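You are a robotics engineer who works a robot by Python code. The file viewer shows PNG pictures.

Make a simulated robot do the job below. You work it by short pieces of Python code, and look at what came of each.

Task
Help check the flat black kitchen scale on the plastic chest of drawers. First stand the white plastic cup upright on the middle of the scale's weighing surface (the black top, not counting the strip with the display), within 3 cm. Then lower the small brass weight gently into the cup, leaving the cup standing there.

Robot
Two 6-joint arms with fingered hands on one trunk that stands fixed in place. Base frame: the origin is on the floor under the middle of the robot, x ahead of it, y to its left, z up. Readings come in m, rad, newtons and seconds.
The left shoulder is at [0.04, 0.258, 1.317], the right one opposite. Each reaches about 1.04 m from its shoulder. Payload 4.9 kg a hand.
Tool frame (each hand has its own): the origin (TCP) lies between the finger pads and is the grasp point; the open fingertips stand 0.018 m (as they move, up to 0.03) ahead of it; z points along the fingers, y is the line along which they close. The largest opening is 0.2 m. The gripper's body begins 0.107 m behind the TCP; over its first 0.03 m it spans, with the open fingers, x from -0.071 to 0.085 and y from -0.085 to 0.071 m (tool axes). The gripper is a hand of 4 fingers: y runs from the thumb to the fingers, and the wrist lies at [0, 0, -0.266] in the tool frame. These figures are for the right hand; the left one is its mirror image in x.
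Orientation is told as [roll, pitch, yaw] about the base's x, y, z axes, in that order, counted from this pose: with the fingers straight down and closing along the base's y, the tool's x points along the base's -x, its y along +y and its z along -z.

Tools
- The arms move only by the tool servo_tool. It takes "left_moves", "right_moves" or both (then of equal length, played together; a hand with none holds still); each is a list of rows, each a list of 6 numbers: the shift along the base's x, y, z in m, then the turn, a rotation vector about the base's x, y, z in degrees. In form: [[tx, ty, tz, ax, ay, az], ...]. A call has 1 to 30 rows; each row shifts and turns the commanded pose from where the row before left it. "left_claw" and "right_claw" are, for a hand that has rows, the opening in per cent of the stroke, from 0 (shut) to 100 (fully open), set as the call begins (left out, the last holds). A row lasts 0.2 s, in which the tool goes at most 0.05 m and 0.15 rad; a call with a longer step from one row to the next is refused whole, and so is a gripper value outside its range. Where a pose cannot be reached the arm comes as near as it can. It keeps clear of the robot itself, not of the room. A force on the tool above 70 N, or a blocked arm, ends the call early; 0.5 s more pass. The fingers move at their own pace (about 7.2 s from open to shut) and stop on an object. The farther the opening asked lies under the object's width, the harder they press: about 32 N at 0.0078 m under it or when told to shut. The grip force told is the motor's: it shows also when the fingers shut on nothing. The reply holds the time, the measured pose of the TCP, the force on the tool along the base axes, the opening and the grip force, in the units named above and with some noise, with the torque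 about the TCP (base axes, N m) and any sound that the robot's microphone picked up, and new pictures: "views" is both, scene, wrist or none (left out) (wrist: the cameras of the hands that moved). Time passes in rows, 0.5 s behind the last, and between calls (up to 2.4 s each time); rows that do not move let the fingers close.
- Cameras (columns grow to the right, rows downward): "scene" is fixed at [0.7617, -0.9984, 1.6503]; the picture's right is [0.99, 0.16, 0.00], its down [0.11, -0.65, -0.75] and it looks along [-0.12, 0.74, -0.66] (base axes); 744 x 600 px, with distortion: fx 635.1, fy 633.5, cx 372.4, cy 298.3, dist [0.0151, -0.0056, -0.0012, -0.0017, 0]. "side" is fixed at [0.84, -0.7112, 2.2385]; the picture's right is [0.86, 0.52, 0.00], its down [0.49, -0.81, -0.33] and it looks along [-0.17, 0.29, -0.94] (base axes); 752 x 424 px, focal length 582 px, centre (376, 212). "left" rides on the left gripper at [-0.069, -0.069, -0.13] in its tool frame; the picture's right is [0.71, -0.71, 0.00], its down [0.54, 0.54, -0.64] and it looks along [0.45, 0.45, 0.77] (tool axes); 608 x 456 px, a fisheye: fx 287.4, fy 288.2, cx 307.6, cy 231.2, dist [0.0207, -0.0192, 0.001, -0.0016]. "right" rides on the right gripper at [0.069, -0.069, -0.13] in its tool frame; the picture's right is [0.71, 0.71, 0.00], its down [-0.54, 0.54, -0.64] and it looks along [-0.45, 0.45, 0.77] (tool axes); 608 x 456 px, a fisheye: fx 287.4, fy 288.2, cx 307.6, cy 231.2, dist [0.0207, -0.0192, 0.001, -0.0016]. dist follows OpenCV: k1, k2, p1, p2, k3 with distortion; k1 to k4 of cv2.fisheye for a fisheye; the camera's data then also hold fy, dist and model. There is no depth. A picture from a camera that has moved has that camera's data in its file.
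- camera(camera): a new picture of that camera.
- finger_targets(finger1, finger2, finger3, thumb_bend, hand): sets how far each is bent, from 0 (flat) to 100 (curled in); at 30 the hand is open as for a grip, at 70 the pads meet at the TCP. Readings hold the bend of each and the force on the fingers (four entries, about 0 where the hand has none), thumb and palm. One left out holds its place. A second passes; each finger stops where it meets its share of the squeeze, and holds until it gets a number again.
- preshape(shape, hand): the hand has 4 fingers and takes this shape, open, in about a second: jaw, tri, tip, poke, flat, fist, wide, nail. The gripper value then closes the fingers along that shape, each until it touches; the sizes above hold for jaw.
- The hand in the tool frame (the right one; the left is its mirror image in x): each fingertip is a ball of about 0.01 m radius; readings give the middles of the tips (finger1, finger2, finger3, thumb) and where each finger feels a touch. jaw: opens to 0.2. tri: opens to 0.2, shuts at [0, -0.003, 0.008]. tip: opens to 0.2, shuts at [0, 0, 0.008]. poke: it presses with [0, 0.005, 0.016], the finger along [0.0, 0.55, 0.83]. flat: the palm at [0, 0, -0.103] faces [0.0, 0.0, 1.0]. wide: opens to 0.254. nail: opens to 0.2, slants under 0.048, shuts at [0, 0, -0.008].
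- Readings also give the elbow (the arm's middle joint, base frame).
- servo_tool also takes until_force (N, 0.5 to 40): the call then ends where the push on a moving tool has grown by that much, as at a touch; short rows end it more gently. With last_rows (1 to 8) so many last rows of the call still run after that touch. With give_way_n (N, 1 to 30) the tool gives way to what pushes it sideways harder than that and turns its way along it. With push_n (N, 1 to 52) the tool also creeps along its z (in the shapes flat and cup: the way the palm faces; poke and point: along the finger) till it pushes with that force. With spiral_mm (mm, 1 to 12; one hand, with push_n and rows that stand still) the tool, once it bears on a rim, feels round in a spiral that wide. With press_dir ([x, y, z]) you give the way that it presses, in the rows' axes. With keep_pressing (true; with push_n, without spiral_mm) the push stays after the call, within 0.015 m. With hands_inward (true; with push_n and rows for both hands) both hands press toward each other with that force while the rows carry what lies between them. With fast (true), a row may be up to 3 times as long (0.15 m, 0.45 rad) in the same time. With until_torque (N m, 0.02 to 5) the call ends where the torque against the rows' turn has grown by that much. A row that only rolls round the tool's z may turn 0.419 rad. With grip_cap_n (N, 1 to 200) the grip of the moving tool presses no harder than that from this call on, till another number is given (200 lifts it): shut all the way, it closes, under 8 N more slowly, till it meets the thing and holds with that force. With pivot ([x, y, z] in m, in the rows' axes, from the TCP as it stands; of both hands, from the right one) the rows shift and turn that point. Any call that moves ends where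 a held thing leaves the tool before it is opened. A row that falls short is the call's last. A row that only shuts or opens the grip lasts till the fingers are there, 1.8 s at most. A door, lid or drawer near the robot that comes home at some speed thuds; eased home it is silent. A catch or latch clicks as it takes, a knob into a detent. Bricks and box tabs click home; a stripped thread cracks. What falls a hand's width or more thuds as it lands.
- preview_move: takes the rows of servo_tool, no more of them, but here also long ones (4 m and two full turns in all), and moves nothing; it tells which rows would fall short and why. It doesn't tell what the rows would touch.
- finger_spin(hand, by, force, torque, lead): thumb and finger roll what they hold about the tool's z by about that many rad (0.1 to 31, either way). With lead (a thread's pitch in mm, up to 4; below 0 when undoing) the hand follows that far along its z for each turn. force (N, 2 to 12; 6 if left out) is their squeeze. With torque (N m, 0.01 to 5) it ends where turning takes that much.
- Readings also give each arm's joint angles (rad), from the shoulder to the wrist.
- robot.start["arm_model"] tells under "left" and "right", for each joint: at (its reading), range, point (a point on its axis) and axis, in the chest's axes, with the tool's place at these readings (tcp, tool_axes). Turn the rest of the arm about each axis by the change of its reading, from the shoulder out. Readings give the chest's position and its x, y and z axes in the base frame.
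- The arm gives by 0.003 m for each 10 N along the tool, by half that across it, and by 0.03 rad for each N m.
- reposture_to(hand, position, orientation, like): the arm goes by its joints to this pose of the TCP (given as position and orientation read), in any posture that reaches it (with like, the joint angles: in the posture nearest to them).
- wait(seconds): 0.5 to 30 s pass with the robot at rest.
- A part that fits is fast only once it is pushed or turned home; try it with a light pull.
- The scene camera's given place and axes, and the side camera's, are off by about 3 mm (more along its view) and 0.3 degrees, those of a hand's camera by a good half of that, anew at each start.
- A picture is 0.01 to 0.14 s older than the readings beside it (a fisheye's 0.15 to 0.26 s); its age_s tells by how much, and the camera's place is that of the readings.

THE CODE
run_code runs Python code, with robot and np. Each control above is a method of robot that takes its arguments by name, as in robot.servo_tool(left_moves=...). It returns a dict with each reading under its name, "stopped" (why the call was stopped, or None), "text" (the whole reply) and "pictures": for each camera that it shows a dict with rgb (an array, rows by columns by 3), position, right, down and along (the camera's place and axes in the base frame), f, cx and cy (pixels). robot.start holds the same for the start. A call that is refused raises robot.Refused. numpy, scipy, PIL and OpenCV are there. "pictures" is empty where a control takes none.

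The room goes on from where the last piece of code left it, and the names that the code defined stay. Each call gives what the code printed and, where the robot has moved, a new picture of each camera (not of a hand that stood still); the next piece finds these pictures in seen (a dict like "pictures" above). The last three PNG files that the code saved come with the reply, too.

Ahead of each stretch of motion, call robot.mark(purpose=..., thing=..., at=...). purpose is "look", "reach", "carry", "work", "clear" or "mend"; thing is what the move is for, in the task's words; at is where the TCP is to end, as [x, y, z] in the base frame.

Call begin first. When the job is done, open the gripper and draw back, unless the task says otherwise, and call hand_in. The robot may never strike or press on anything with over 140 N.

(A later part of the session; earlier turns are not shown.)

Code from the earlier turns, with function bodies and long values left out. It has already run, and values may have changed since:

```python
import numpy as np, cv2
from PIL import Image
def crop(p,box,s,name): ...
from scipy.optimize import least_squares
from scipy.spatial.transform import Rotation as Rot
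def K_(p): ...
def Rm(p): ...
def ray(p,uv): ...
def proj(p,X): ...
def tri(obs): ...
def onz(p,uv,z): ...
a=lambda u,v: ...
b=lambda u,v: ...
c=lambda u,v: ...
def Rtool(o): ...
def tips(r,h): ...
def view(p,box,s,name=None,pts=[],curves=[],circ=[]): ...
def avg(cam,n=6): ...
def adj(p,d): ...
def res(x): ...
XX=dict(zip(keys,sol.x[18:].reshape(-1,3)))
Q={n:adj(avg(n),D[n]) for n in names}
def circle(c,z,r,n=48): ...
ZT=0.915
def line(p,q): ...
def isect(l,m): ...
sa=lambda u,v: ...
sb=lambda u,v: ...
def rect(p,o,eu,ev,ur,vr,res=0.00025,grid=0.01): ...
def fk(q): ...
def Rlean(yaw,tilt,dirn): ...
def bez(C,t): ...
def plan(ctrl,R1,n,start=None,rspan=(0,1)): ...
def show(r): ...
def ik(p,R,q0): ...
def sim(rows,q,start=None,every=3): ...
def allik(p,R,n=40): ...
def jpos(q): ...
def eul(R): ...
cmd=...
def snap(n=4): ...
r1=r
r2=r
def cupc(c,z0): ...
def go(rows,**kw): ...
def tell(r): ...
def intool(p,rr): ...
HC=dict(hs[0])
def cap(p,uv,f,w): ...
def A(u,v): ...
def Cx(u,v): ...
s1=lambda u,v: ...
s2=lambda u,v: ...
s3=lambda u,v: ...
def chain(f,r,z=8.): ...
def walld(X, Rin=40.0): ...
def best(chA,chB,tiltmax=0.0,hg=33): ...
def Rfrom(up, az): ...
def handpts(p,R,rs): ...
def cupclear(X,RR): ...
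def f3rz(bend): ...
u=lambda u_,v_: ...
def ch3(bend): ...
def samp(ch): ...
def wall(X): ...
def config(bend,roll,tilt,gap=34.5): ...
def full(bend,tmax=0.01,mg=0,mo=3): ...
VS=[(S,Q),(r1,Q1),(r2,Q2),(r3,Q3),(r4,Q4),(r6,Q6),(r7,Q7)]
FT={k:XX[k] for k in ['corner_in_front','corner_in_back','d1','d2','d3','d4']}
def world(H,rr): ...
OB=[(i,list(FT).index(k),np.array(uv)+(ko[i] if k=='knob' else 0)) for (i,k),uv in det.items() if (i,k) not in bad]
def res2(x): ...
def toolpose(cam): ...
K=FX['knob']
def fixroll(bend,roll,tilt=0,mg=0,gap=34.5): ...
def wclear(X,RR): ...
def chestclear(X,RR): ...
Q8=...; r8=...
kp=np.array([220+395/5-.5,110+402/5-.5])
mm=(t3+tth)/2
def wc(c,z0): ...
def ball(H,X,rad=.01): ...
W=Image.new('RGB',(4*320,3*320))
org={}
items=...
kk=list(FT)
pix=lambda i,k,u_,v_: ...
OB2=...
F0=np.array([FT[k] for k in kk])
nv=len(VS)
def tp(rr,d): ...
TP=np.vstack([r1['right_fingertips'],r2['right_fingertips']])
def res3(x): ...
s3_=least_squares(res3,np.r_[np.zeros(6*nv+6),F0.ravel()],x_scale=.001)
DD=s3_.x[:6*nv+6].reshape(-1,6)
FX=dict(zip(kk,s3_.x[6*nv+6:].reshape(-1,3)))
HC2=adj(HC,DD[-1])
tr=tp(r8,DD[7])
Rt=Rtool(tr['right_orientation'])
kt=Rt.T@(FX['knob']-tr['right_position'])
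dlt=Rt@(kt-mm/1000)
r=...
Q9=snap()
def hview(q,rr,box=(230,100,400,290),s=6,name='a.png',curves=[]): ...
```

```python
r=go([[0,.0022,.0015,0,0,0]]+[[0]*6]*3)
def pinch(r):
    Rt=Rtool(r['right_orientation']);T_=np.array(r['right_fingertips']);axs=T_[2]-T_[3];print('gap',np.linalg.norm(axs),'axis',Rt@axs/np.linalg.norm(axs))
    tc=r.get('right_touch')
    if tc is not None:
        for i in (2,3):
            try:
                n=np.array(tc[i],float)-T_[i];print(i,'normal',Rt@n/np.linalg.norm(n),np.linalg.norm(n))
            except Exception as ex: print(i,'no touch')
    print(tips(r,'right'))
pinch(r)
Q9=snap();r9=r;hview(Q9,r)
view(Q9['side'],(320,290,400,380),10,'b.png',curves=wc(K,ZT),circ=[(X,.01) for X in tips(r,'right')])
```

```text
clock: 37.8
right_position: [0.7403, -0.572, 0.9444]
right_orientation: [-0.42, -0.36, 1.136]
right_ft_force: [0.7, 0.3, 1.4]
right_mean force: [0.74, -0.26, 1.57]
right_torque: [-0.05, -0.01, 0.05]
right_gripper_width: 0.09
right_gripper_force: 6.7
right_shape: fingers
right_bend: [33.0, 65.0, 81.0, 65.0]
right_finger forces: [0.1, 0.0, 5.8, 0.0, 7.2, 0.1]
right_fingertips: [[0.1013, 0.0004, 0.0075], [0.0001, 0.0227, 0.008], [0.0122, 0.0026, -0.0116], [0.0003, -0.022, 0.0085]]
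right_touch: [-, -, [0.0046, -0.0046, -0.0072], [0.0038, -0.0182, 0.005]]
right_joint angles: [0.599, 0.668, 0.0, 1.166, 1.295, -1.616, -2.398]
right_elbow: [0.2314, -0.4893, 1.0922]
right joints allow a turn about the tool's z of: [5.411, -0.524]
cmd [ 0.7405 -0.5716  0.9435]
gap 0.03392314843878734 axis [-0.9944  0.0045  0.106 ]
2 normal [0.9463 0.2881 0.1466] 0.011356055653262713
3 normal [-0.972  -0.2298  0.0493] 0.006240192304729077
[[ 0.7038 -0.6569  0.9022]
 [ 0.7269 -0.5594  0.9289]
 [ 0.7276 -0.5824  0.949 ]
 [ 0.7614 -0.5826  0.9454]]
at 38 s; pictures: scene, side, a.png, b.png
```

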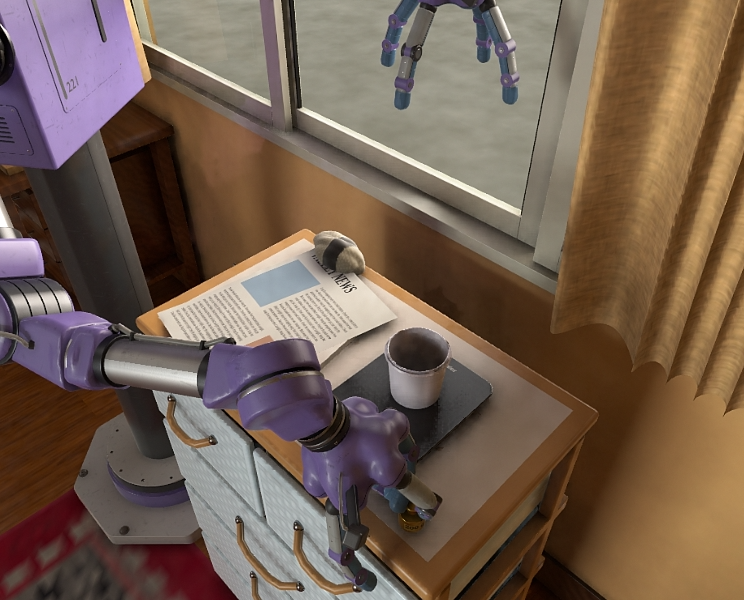

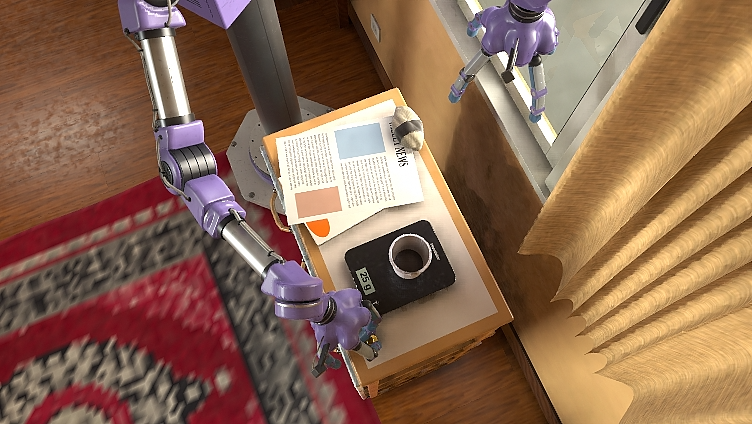

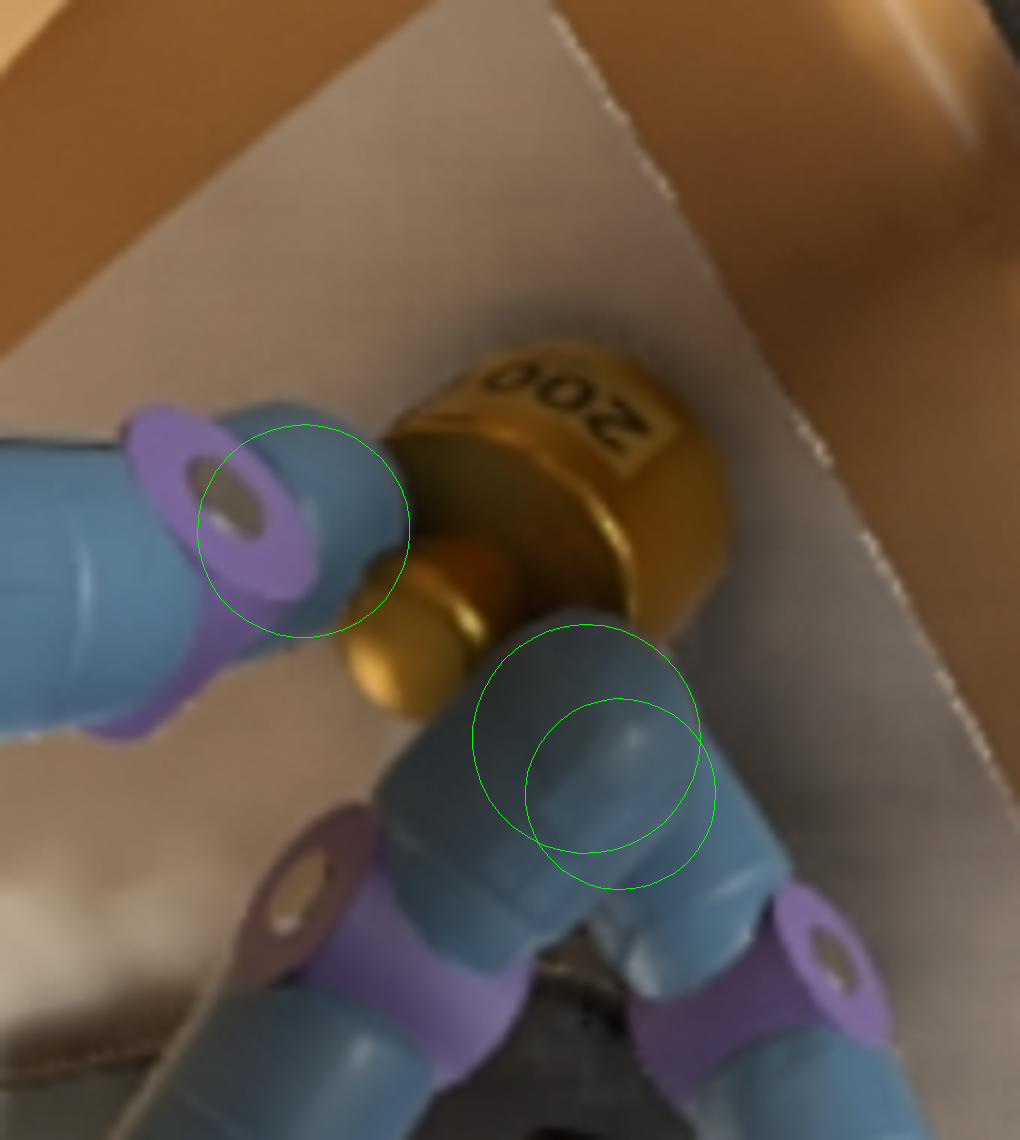

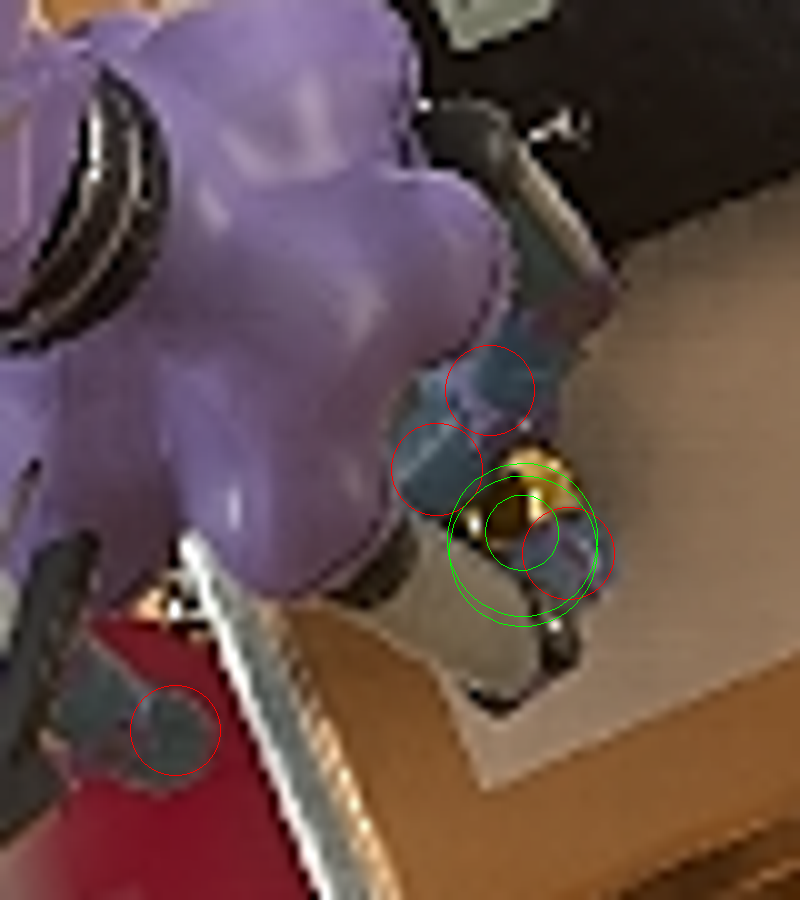

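```python
robot.mark(purpose='carry',thing='small brass weight',at=[0.722,-0.378,0.98])
r=go(plan([cmd['p']+[0,0,.025]],cmd['R'],6)+[[0]*6]*2)
pinch(r)
Q10=snap();r10=r;hview(Q10,r)
view(Q10['side'],(320,290,400,380),10,'b.png',circ=[(X,.01) for X in tips(r,'right')])
view(Q10['scene'],(360,460,460,550),10,'c.png',circ=[(X,.01) for X in tips(r,'right')])
```

```text
clock: 39.3
right_position: [0.7393, -0.5719, 0.9686]
right_orientation: [-0.417, -0.36, 1.136]
right_ft_force: [-0.1, -0.3, -0.1]
right_torque: [0.04, 0.0, 0.0]
right_gripper_width: 0.0896
right_gripper_force: 0.1
right_shape: fingers
right_bend: [33.0, 65.0, 80.0, 65.0]
right_finger forces: [0.0, 0.0, 0.0, 0.0, 0.0, 0.1]
right_fingertips: [[0.1013, 0.0004, 0.0075], [0.0001, 0.0227, 0.008], [0.01, 0.0002, -0.0096], [0.0003, -0.022, 0.0085]]
right_joint angles: [0.62, 0.681, 0.0, 1.194, 1.321, -1.674, -2.353]
right_elbow: [0.2364, -0.4935, 1.0992]
right joints allow a turn about the tool's z of: [5.236, -0.524]
stopped in row 7 (right hand): the held thing left the tool; the commanded pose is now the measured one
cmd [ 0.7405 -0.5716  0.9685]
gap 0.030241362403172246 axis [-0.9921  0.0327  0.1209]
[[ 0.7028 -0.6568  0.9263]
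 [ 0.7258 -0.5593  0.9531]
 [ 0.7304 -0.5815  0.9732]
 [ 0.7604 -0.5824  0.9696]]
at 39 s; pictures: scene, right, side, a.png, b.png, c.png
```

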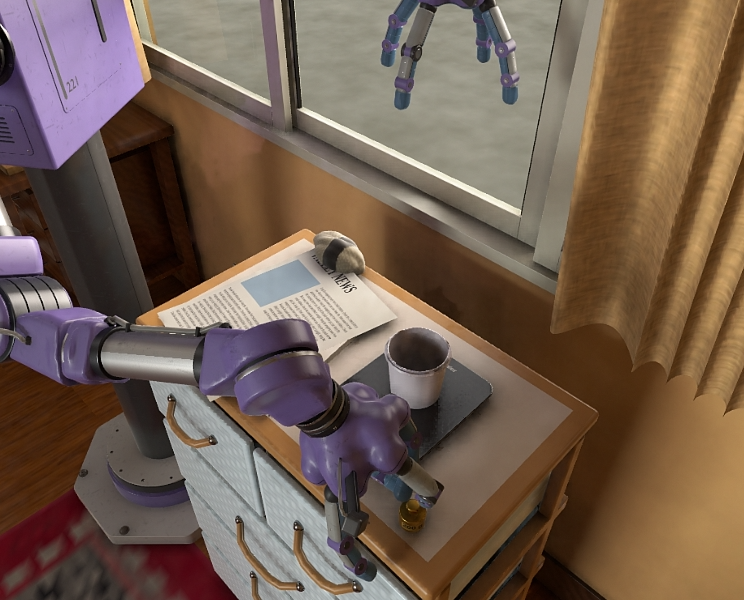

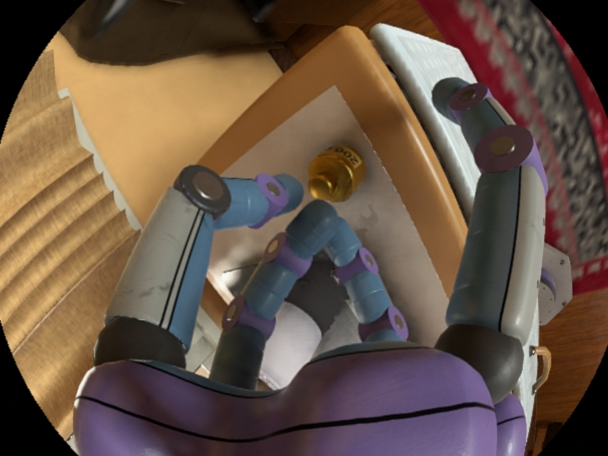

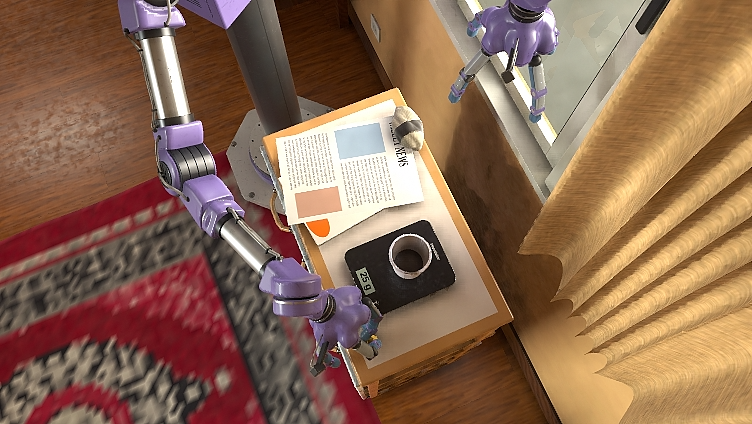

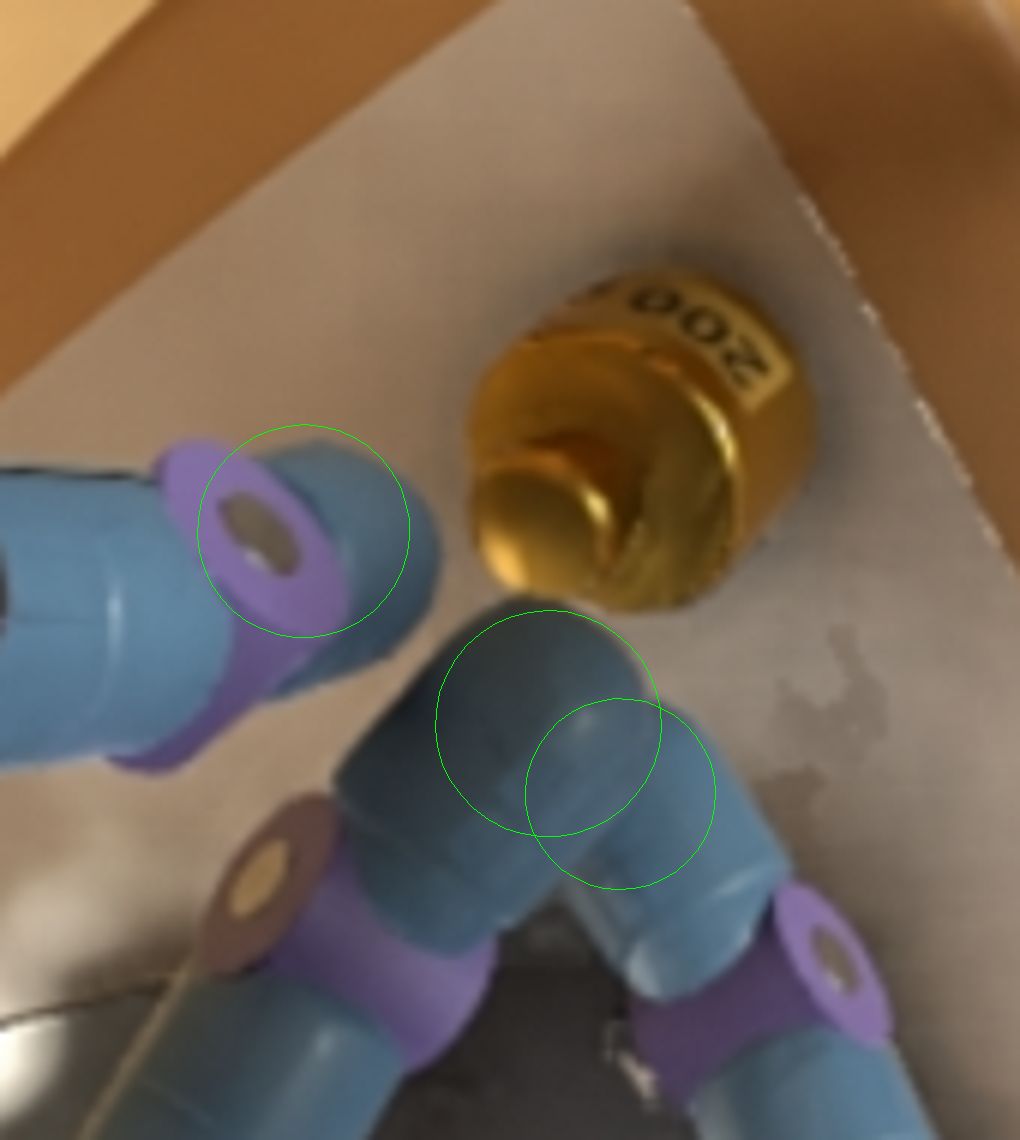

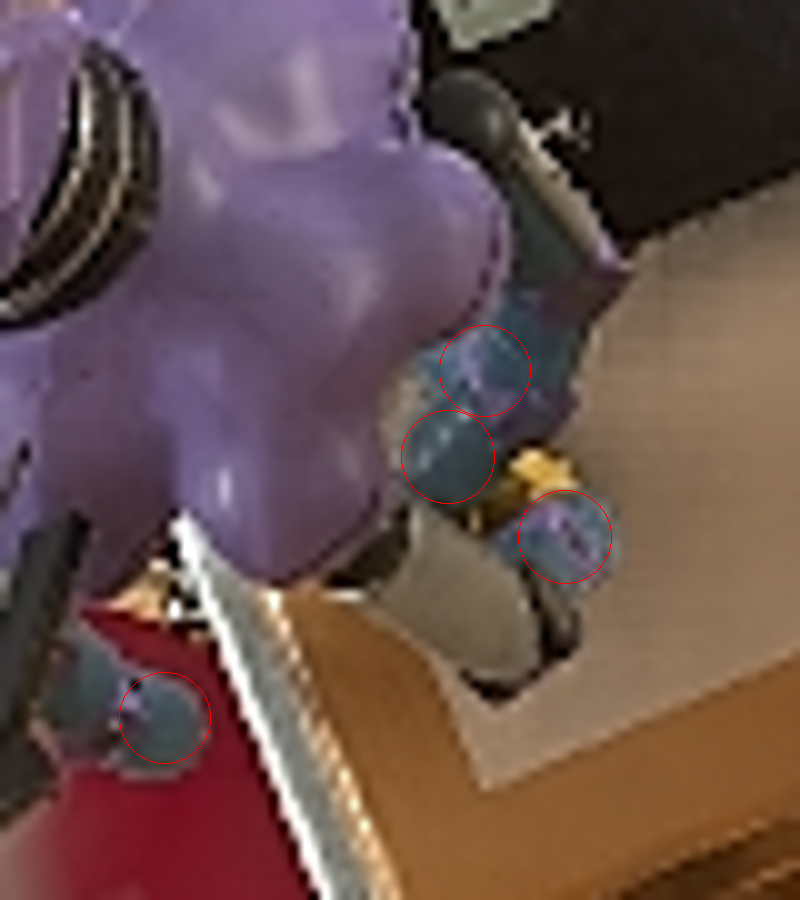

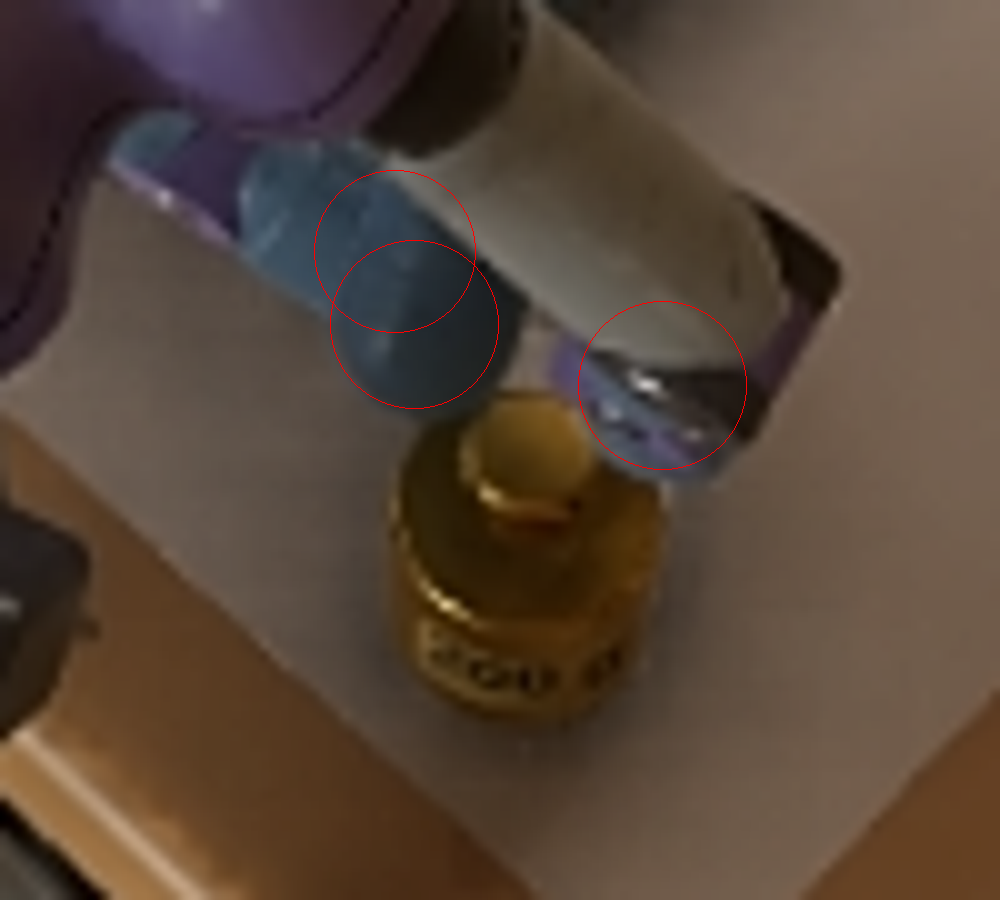

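```python
Q11=snap();cmd['p']=np.array(r10['right_position']);cmd['R']=Rtool(r10['right_orientation'])
Kn=onz(Q11['scene'],np.array([360+530/10-.5,460+455/10-.5]),K[2]);print(Kn,Kn-K)
W=Image.new('RGB',(1360,760))
W.paste(hview(Q10,r10,s=4,name=None,curves=wc(Kn,ZT)),(0,0));W.paste(hview(Q11,r10,s=4,name=None,curves=wc(Kn,ZT)),(680,0));W.save('a.png')
W=Image.new('RGB',(1400,1400))
for n,q in enumerate([Q,Q9,Q10,Q11]): W.paste(view(q['scene'],(390,490,440,540),14),(n%2*700,n//2*700))
W.save('b.png')
im=view(Q9['right'],(265,150,360,235),12);Image.fromarray((255*(np.array(im)/255.)**.55).astype(np.uint8)).save('c.png')
print(robot.preview_move(right_moves=[[0]*6])['text'])
```

```text
[ 0.7454 -0.5818  0.9489] [-0.0052  0.0025  0.    ]
every row is in reach
right fingertips at the last pose, as now bent (base frame): [[0.704, -0.658, 0.926], [0.726, -0.56, 0.953], [0.731, -0.582, 0.973], [0.761, -0.583, 0.97]]
at 39 s; pictures: scene, side, a.png, b.png, c.png
```

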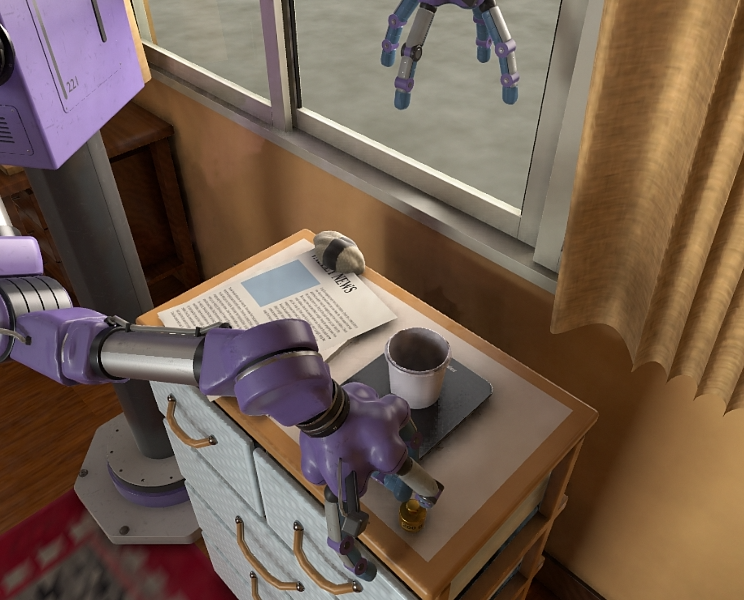

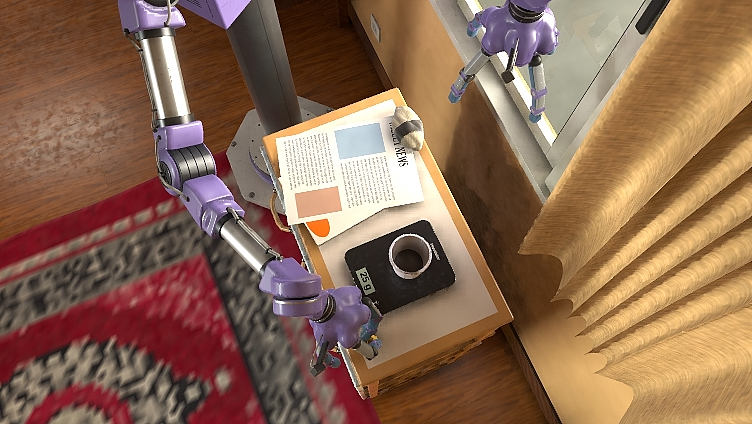

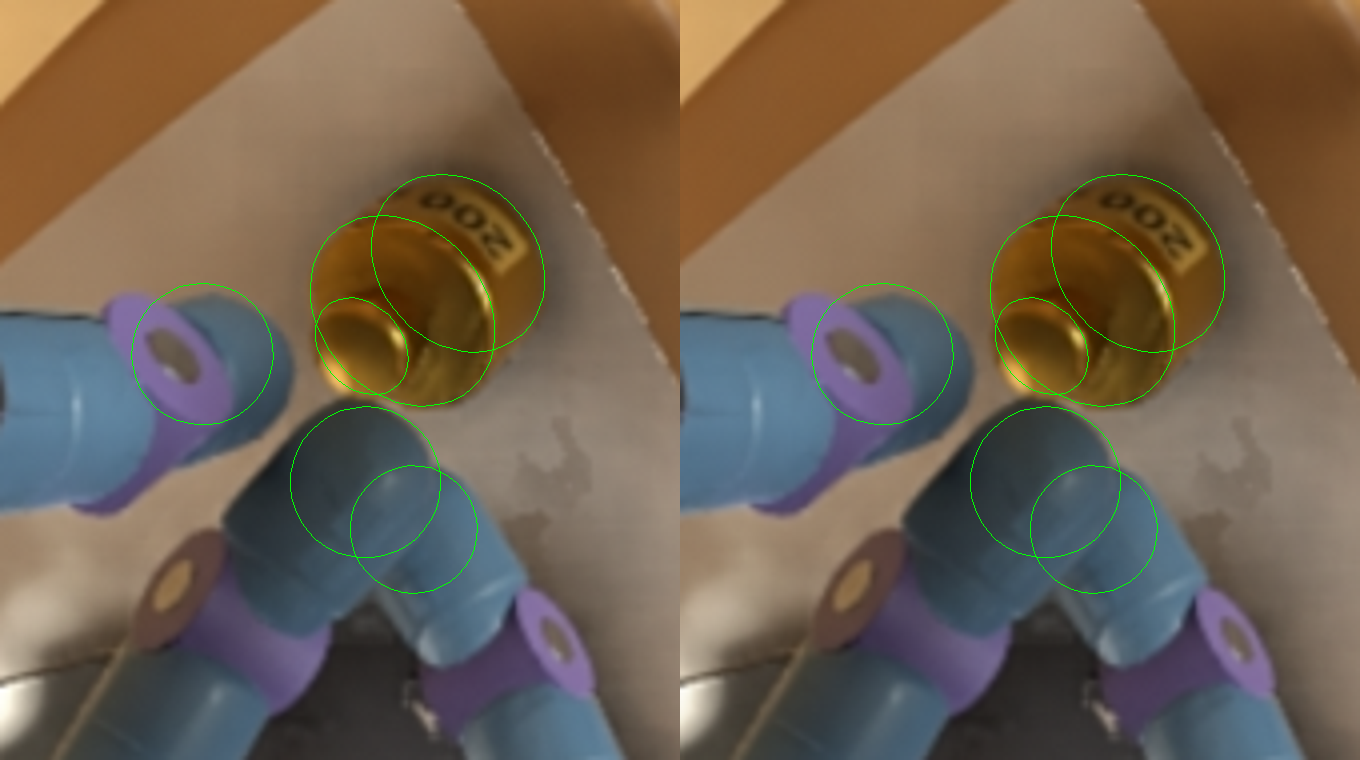

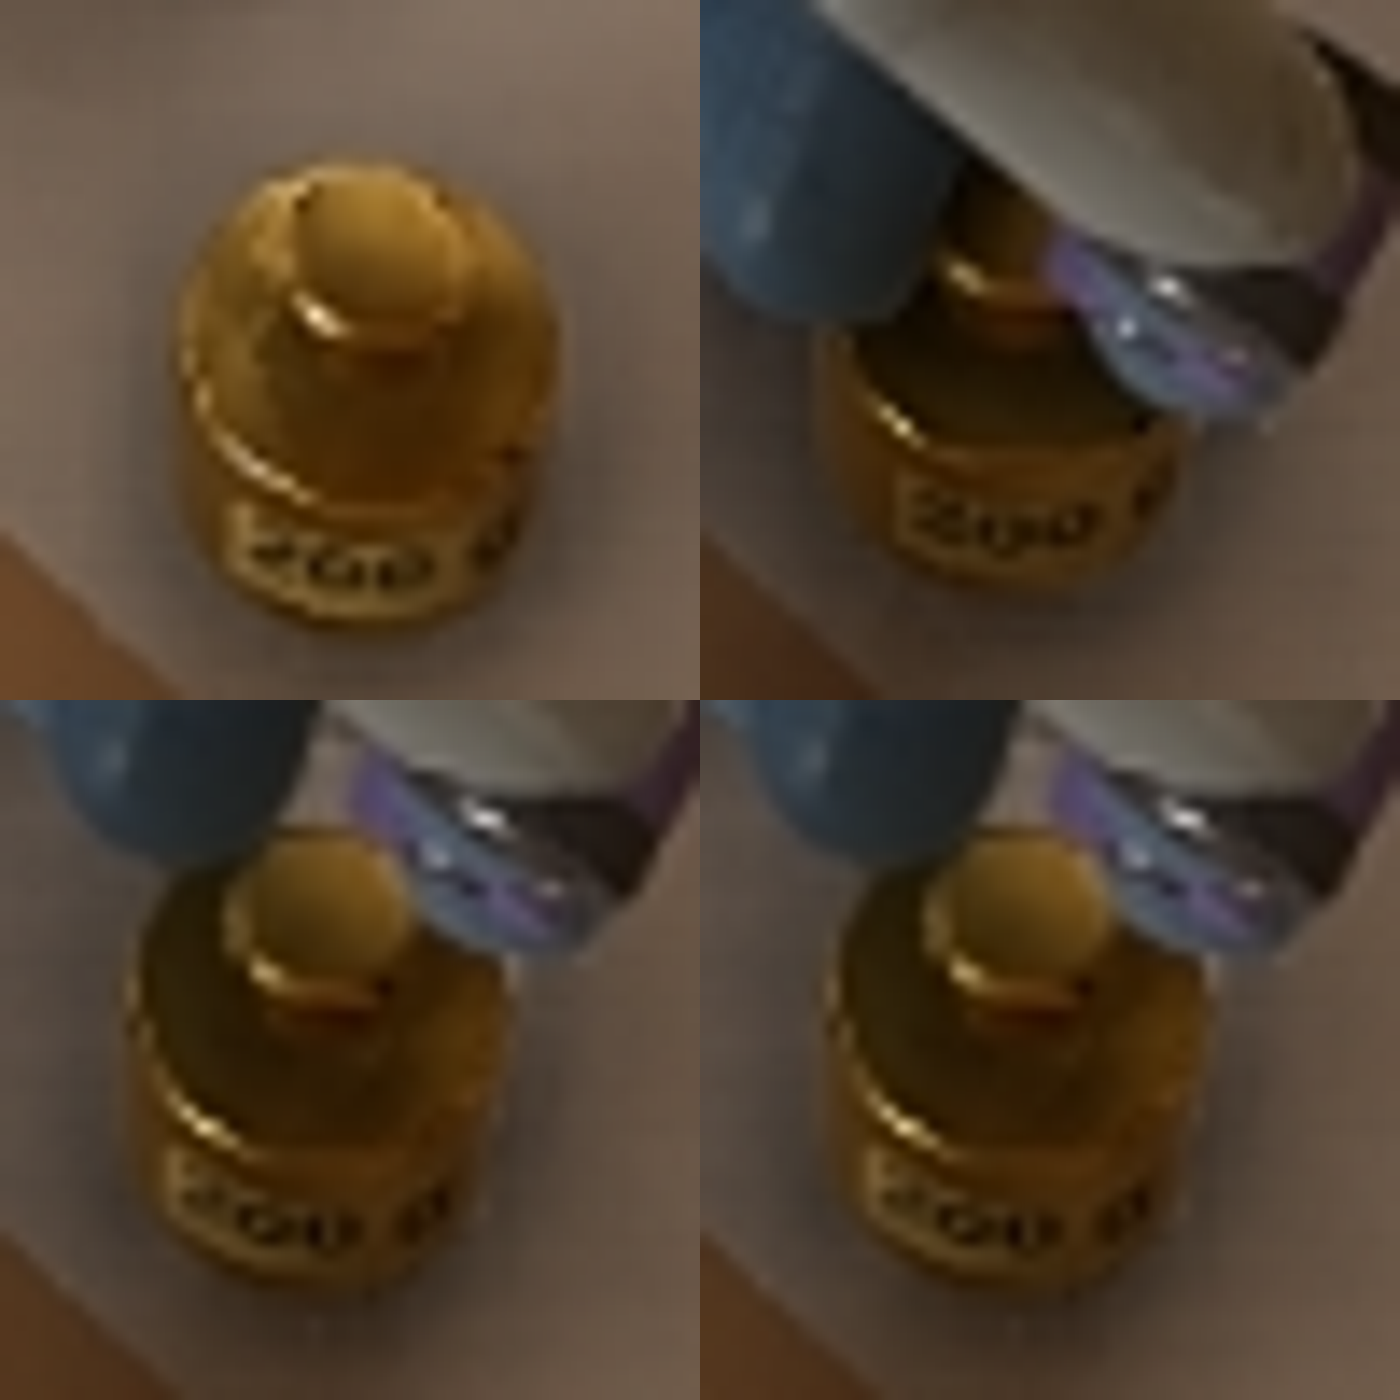

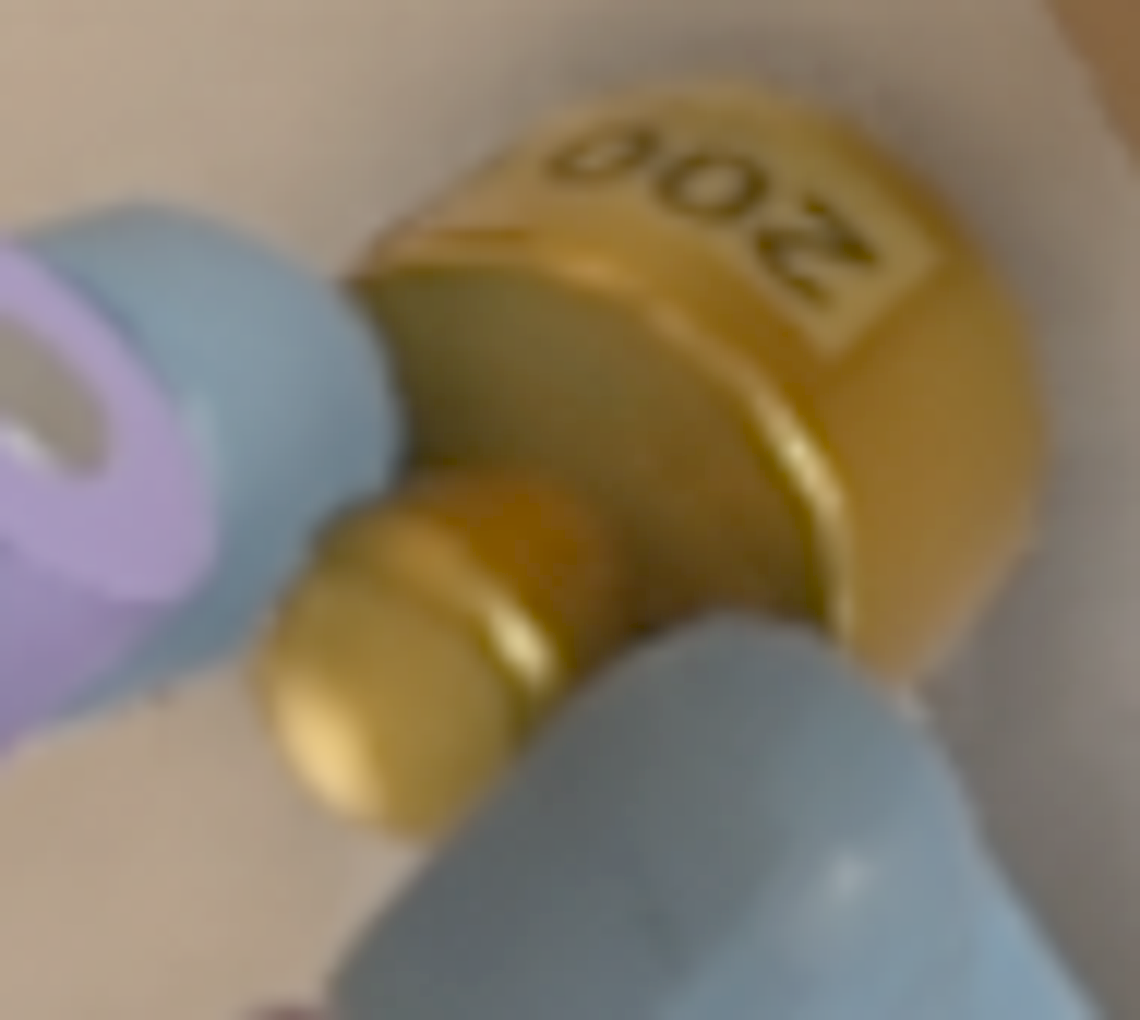

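```python
robot.mark(purpose='mend',thing='small brass weight',at=[0.736,-0.570,0.944])
r=robot.finger_targets(finger3=78,thumb_bend=57.5,hand='right');tell(r)
Q11=snap();r11=r;hview(Q11,r,curves=wc(Kn,ZT))
view(Q11['side'],(320,290,400,380),10,'b.png',curves=wc(Kn,ZT),circ=[(X,.01) for X in tips(r,'right')])
```

```text
clock: 40.6
right_position: [0.7393, -0.5718, 0.9684]
right_orientation: [-0.417, -0.36, 1.136]
right_ft_force: [0.0, 0.2, 0.2]
right_mean force: [0.08, -0.12, 0.19]
right_torque: [-0.02, 0.03, -0.03]
right_gripper_width: 0.093
right_gripper_force: 0.0
right_shape: fingers
right_bend: [33.0, 65.0, 78.0, 59.0]
right_finger forces: [0.0, 0.0, 0.0, 0.1, 0.0, 0.1]
right_fingertips: [[0.1013, 0.0004, 0.0075], [0.0001, 0.0227, 0.008], [0.0074, 0.0003, -0.0065], [0.0001, -0.0338, 0.0058]]
right_joint angles: [0.62, 0.681, 0.0, 1.194, 1.321, -1.674, -2.353]
right_elbow: [0.2364, -0.4935, 1.0992]
at 41 s; pictures: scene, right, side, a.png, b.png
```

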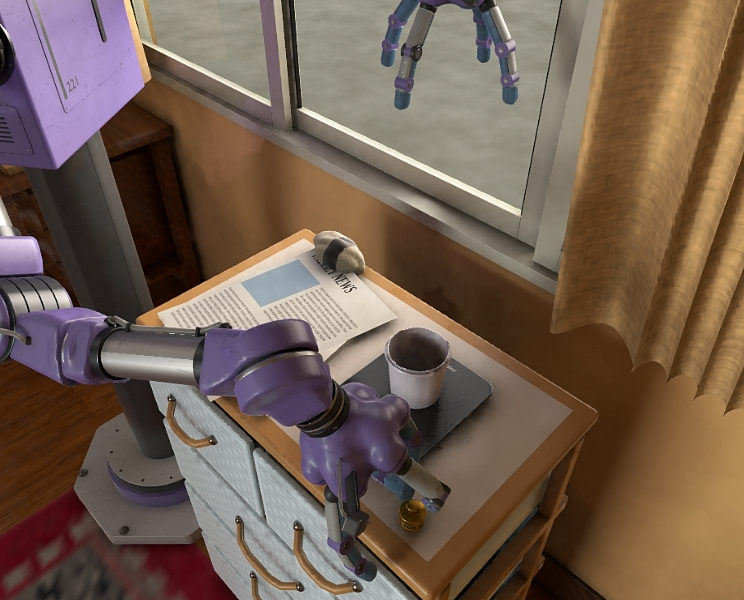

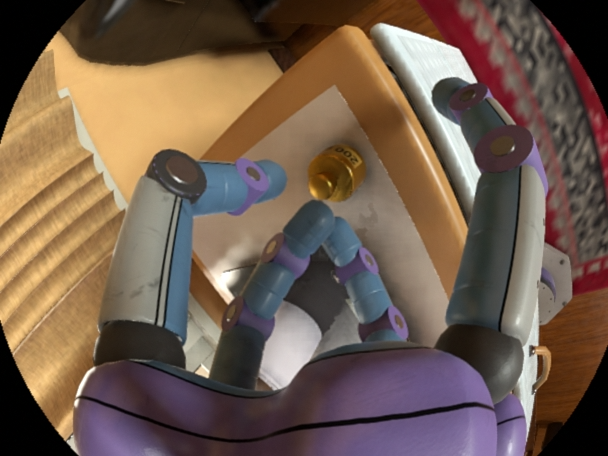

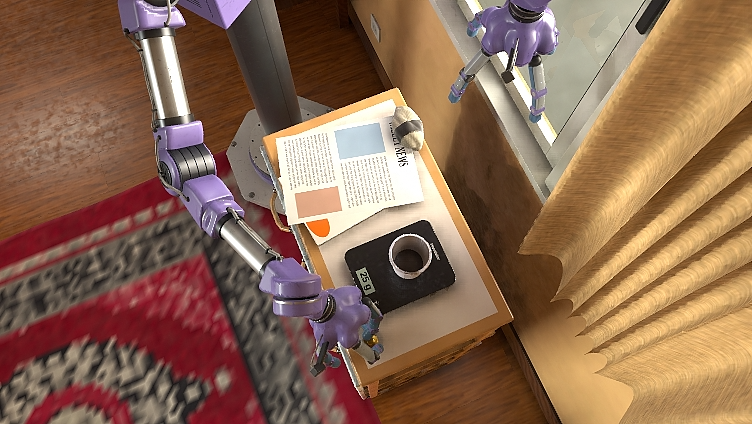

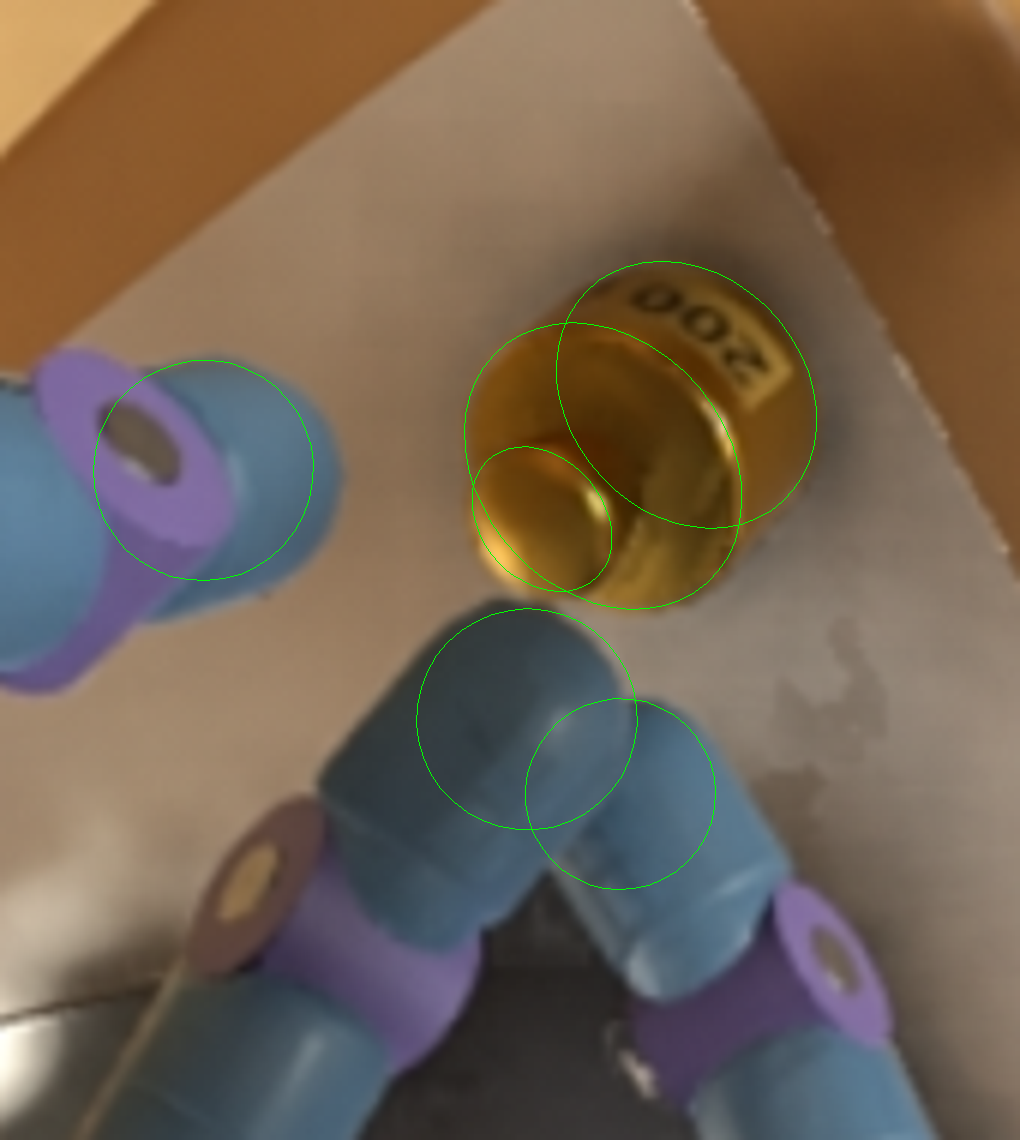

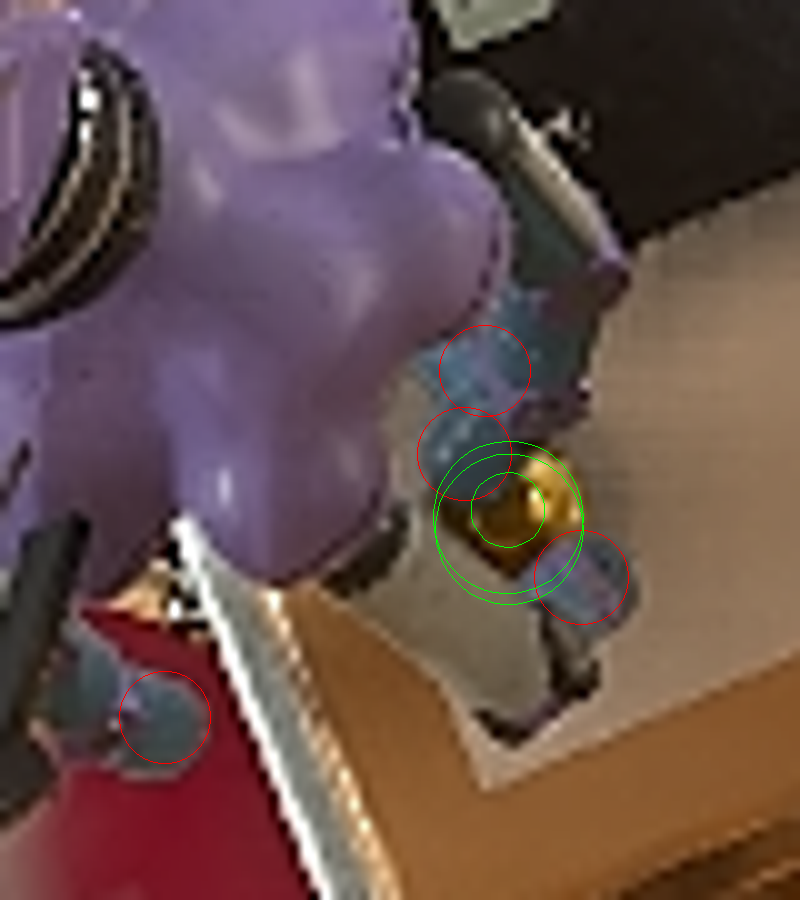

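```python
H=world(HC2,r11);K11=onz(H,np.array([230+538/6-.5,100+530/6-.5]),K[2]);print(K11,Kn)
Ku=(K11+Kn)/2
Rt=Rtool(r11['right_orientation']);t3=np.array([7.0,0,-6.0])/1000;axw=Rt@(t3-[0,-.0315,.009]);axw[2]=0;axw/=np.linalg.norm(axw)
pt=Ku+axw*.0188-Rt@t3;print(pt,axw)
rows=plan([pt+[0,0,.018],pt+[0,0,.002]],cmd['R'],7)+[[0,0,-.001,0,0,0]]*8
r=go(rows,until_force=1.2,grip_cap_n=14);pinch(r)
Q12=snap();r12=r;hview(Q12,r,curves=wc(Kn,ZT))
view(Q12['side'],(320,290,400,380),10,'b.png',curves=wc(Kn,ZT),circ=[(X,.01) for X in tips(r,'right')])
```

```text
[ 0.7454 -0.5805  0.9489] [ 0.7454 -0.5818  0.9489]
[ 0.7329 -0.57    0.9462] [-0.9714  0.2375  0.    ]
clock: 43.7
right_position: [0.7329, -0.5698, 0.9445]
right_orientation: [-0.417, -0.36, 1.136]
right_ft_force: [-0.5, 0.5, 0.6]
right_torque: [0.0, 0.03, 0.0]
right_gripper_width: 0.0956
right_gripper_force: 0.1
right_shape: fingers
right_bend: [33.0, 65.0, 78.0, 57.0]
right_finger forces: [0.0, 0.0, 0.9, 0.0, 0.0, 0.1]
right_fingertips: [[0.1013, 0.0004, 0.0075], [0.0001, 0.0227, 0.008], [0.0074, 0.0003, -0.0065], [0.0, -0.0418, 0.0072]]
right_touch: [-, -, [0.0116, 0.0011, 0.0042], -]
right_joint angles: [0.571, 0.682, 0.0, 1.203, 1.312, -1.621, -2.375]
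right_elbow: [0.2242, -0.4918, 1.091]
right joints allow a turn about the tool's z of: [5.236, -0.524]
stopped in row 13 (right hand): the force on the tool changed by as much as was asked; the commanded pose now lies on the row's line, as far along as the tool got
cmd [ 0.7329 -0.57    0.9402]
gap 0.04488719193712166 axis [-0.9399  0.3056 -0.1524]
2 normal [ 0.27   -0.1608 -0.9493] 0.011522586515188333
3 normal [nan nan nan] nan
[[ 0.6964 -0.6547  0.9022]
 [ 0.7194 -0.5572  0.929 ]
 [ 0.7265 -0.5767  0.9473]
 [ 0.7687 -0.5904  0.9542]]
at 44 s; pictures: scene, right, side, a.png, b.png
```

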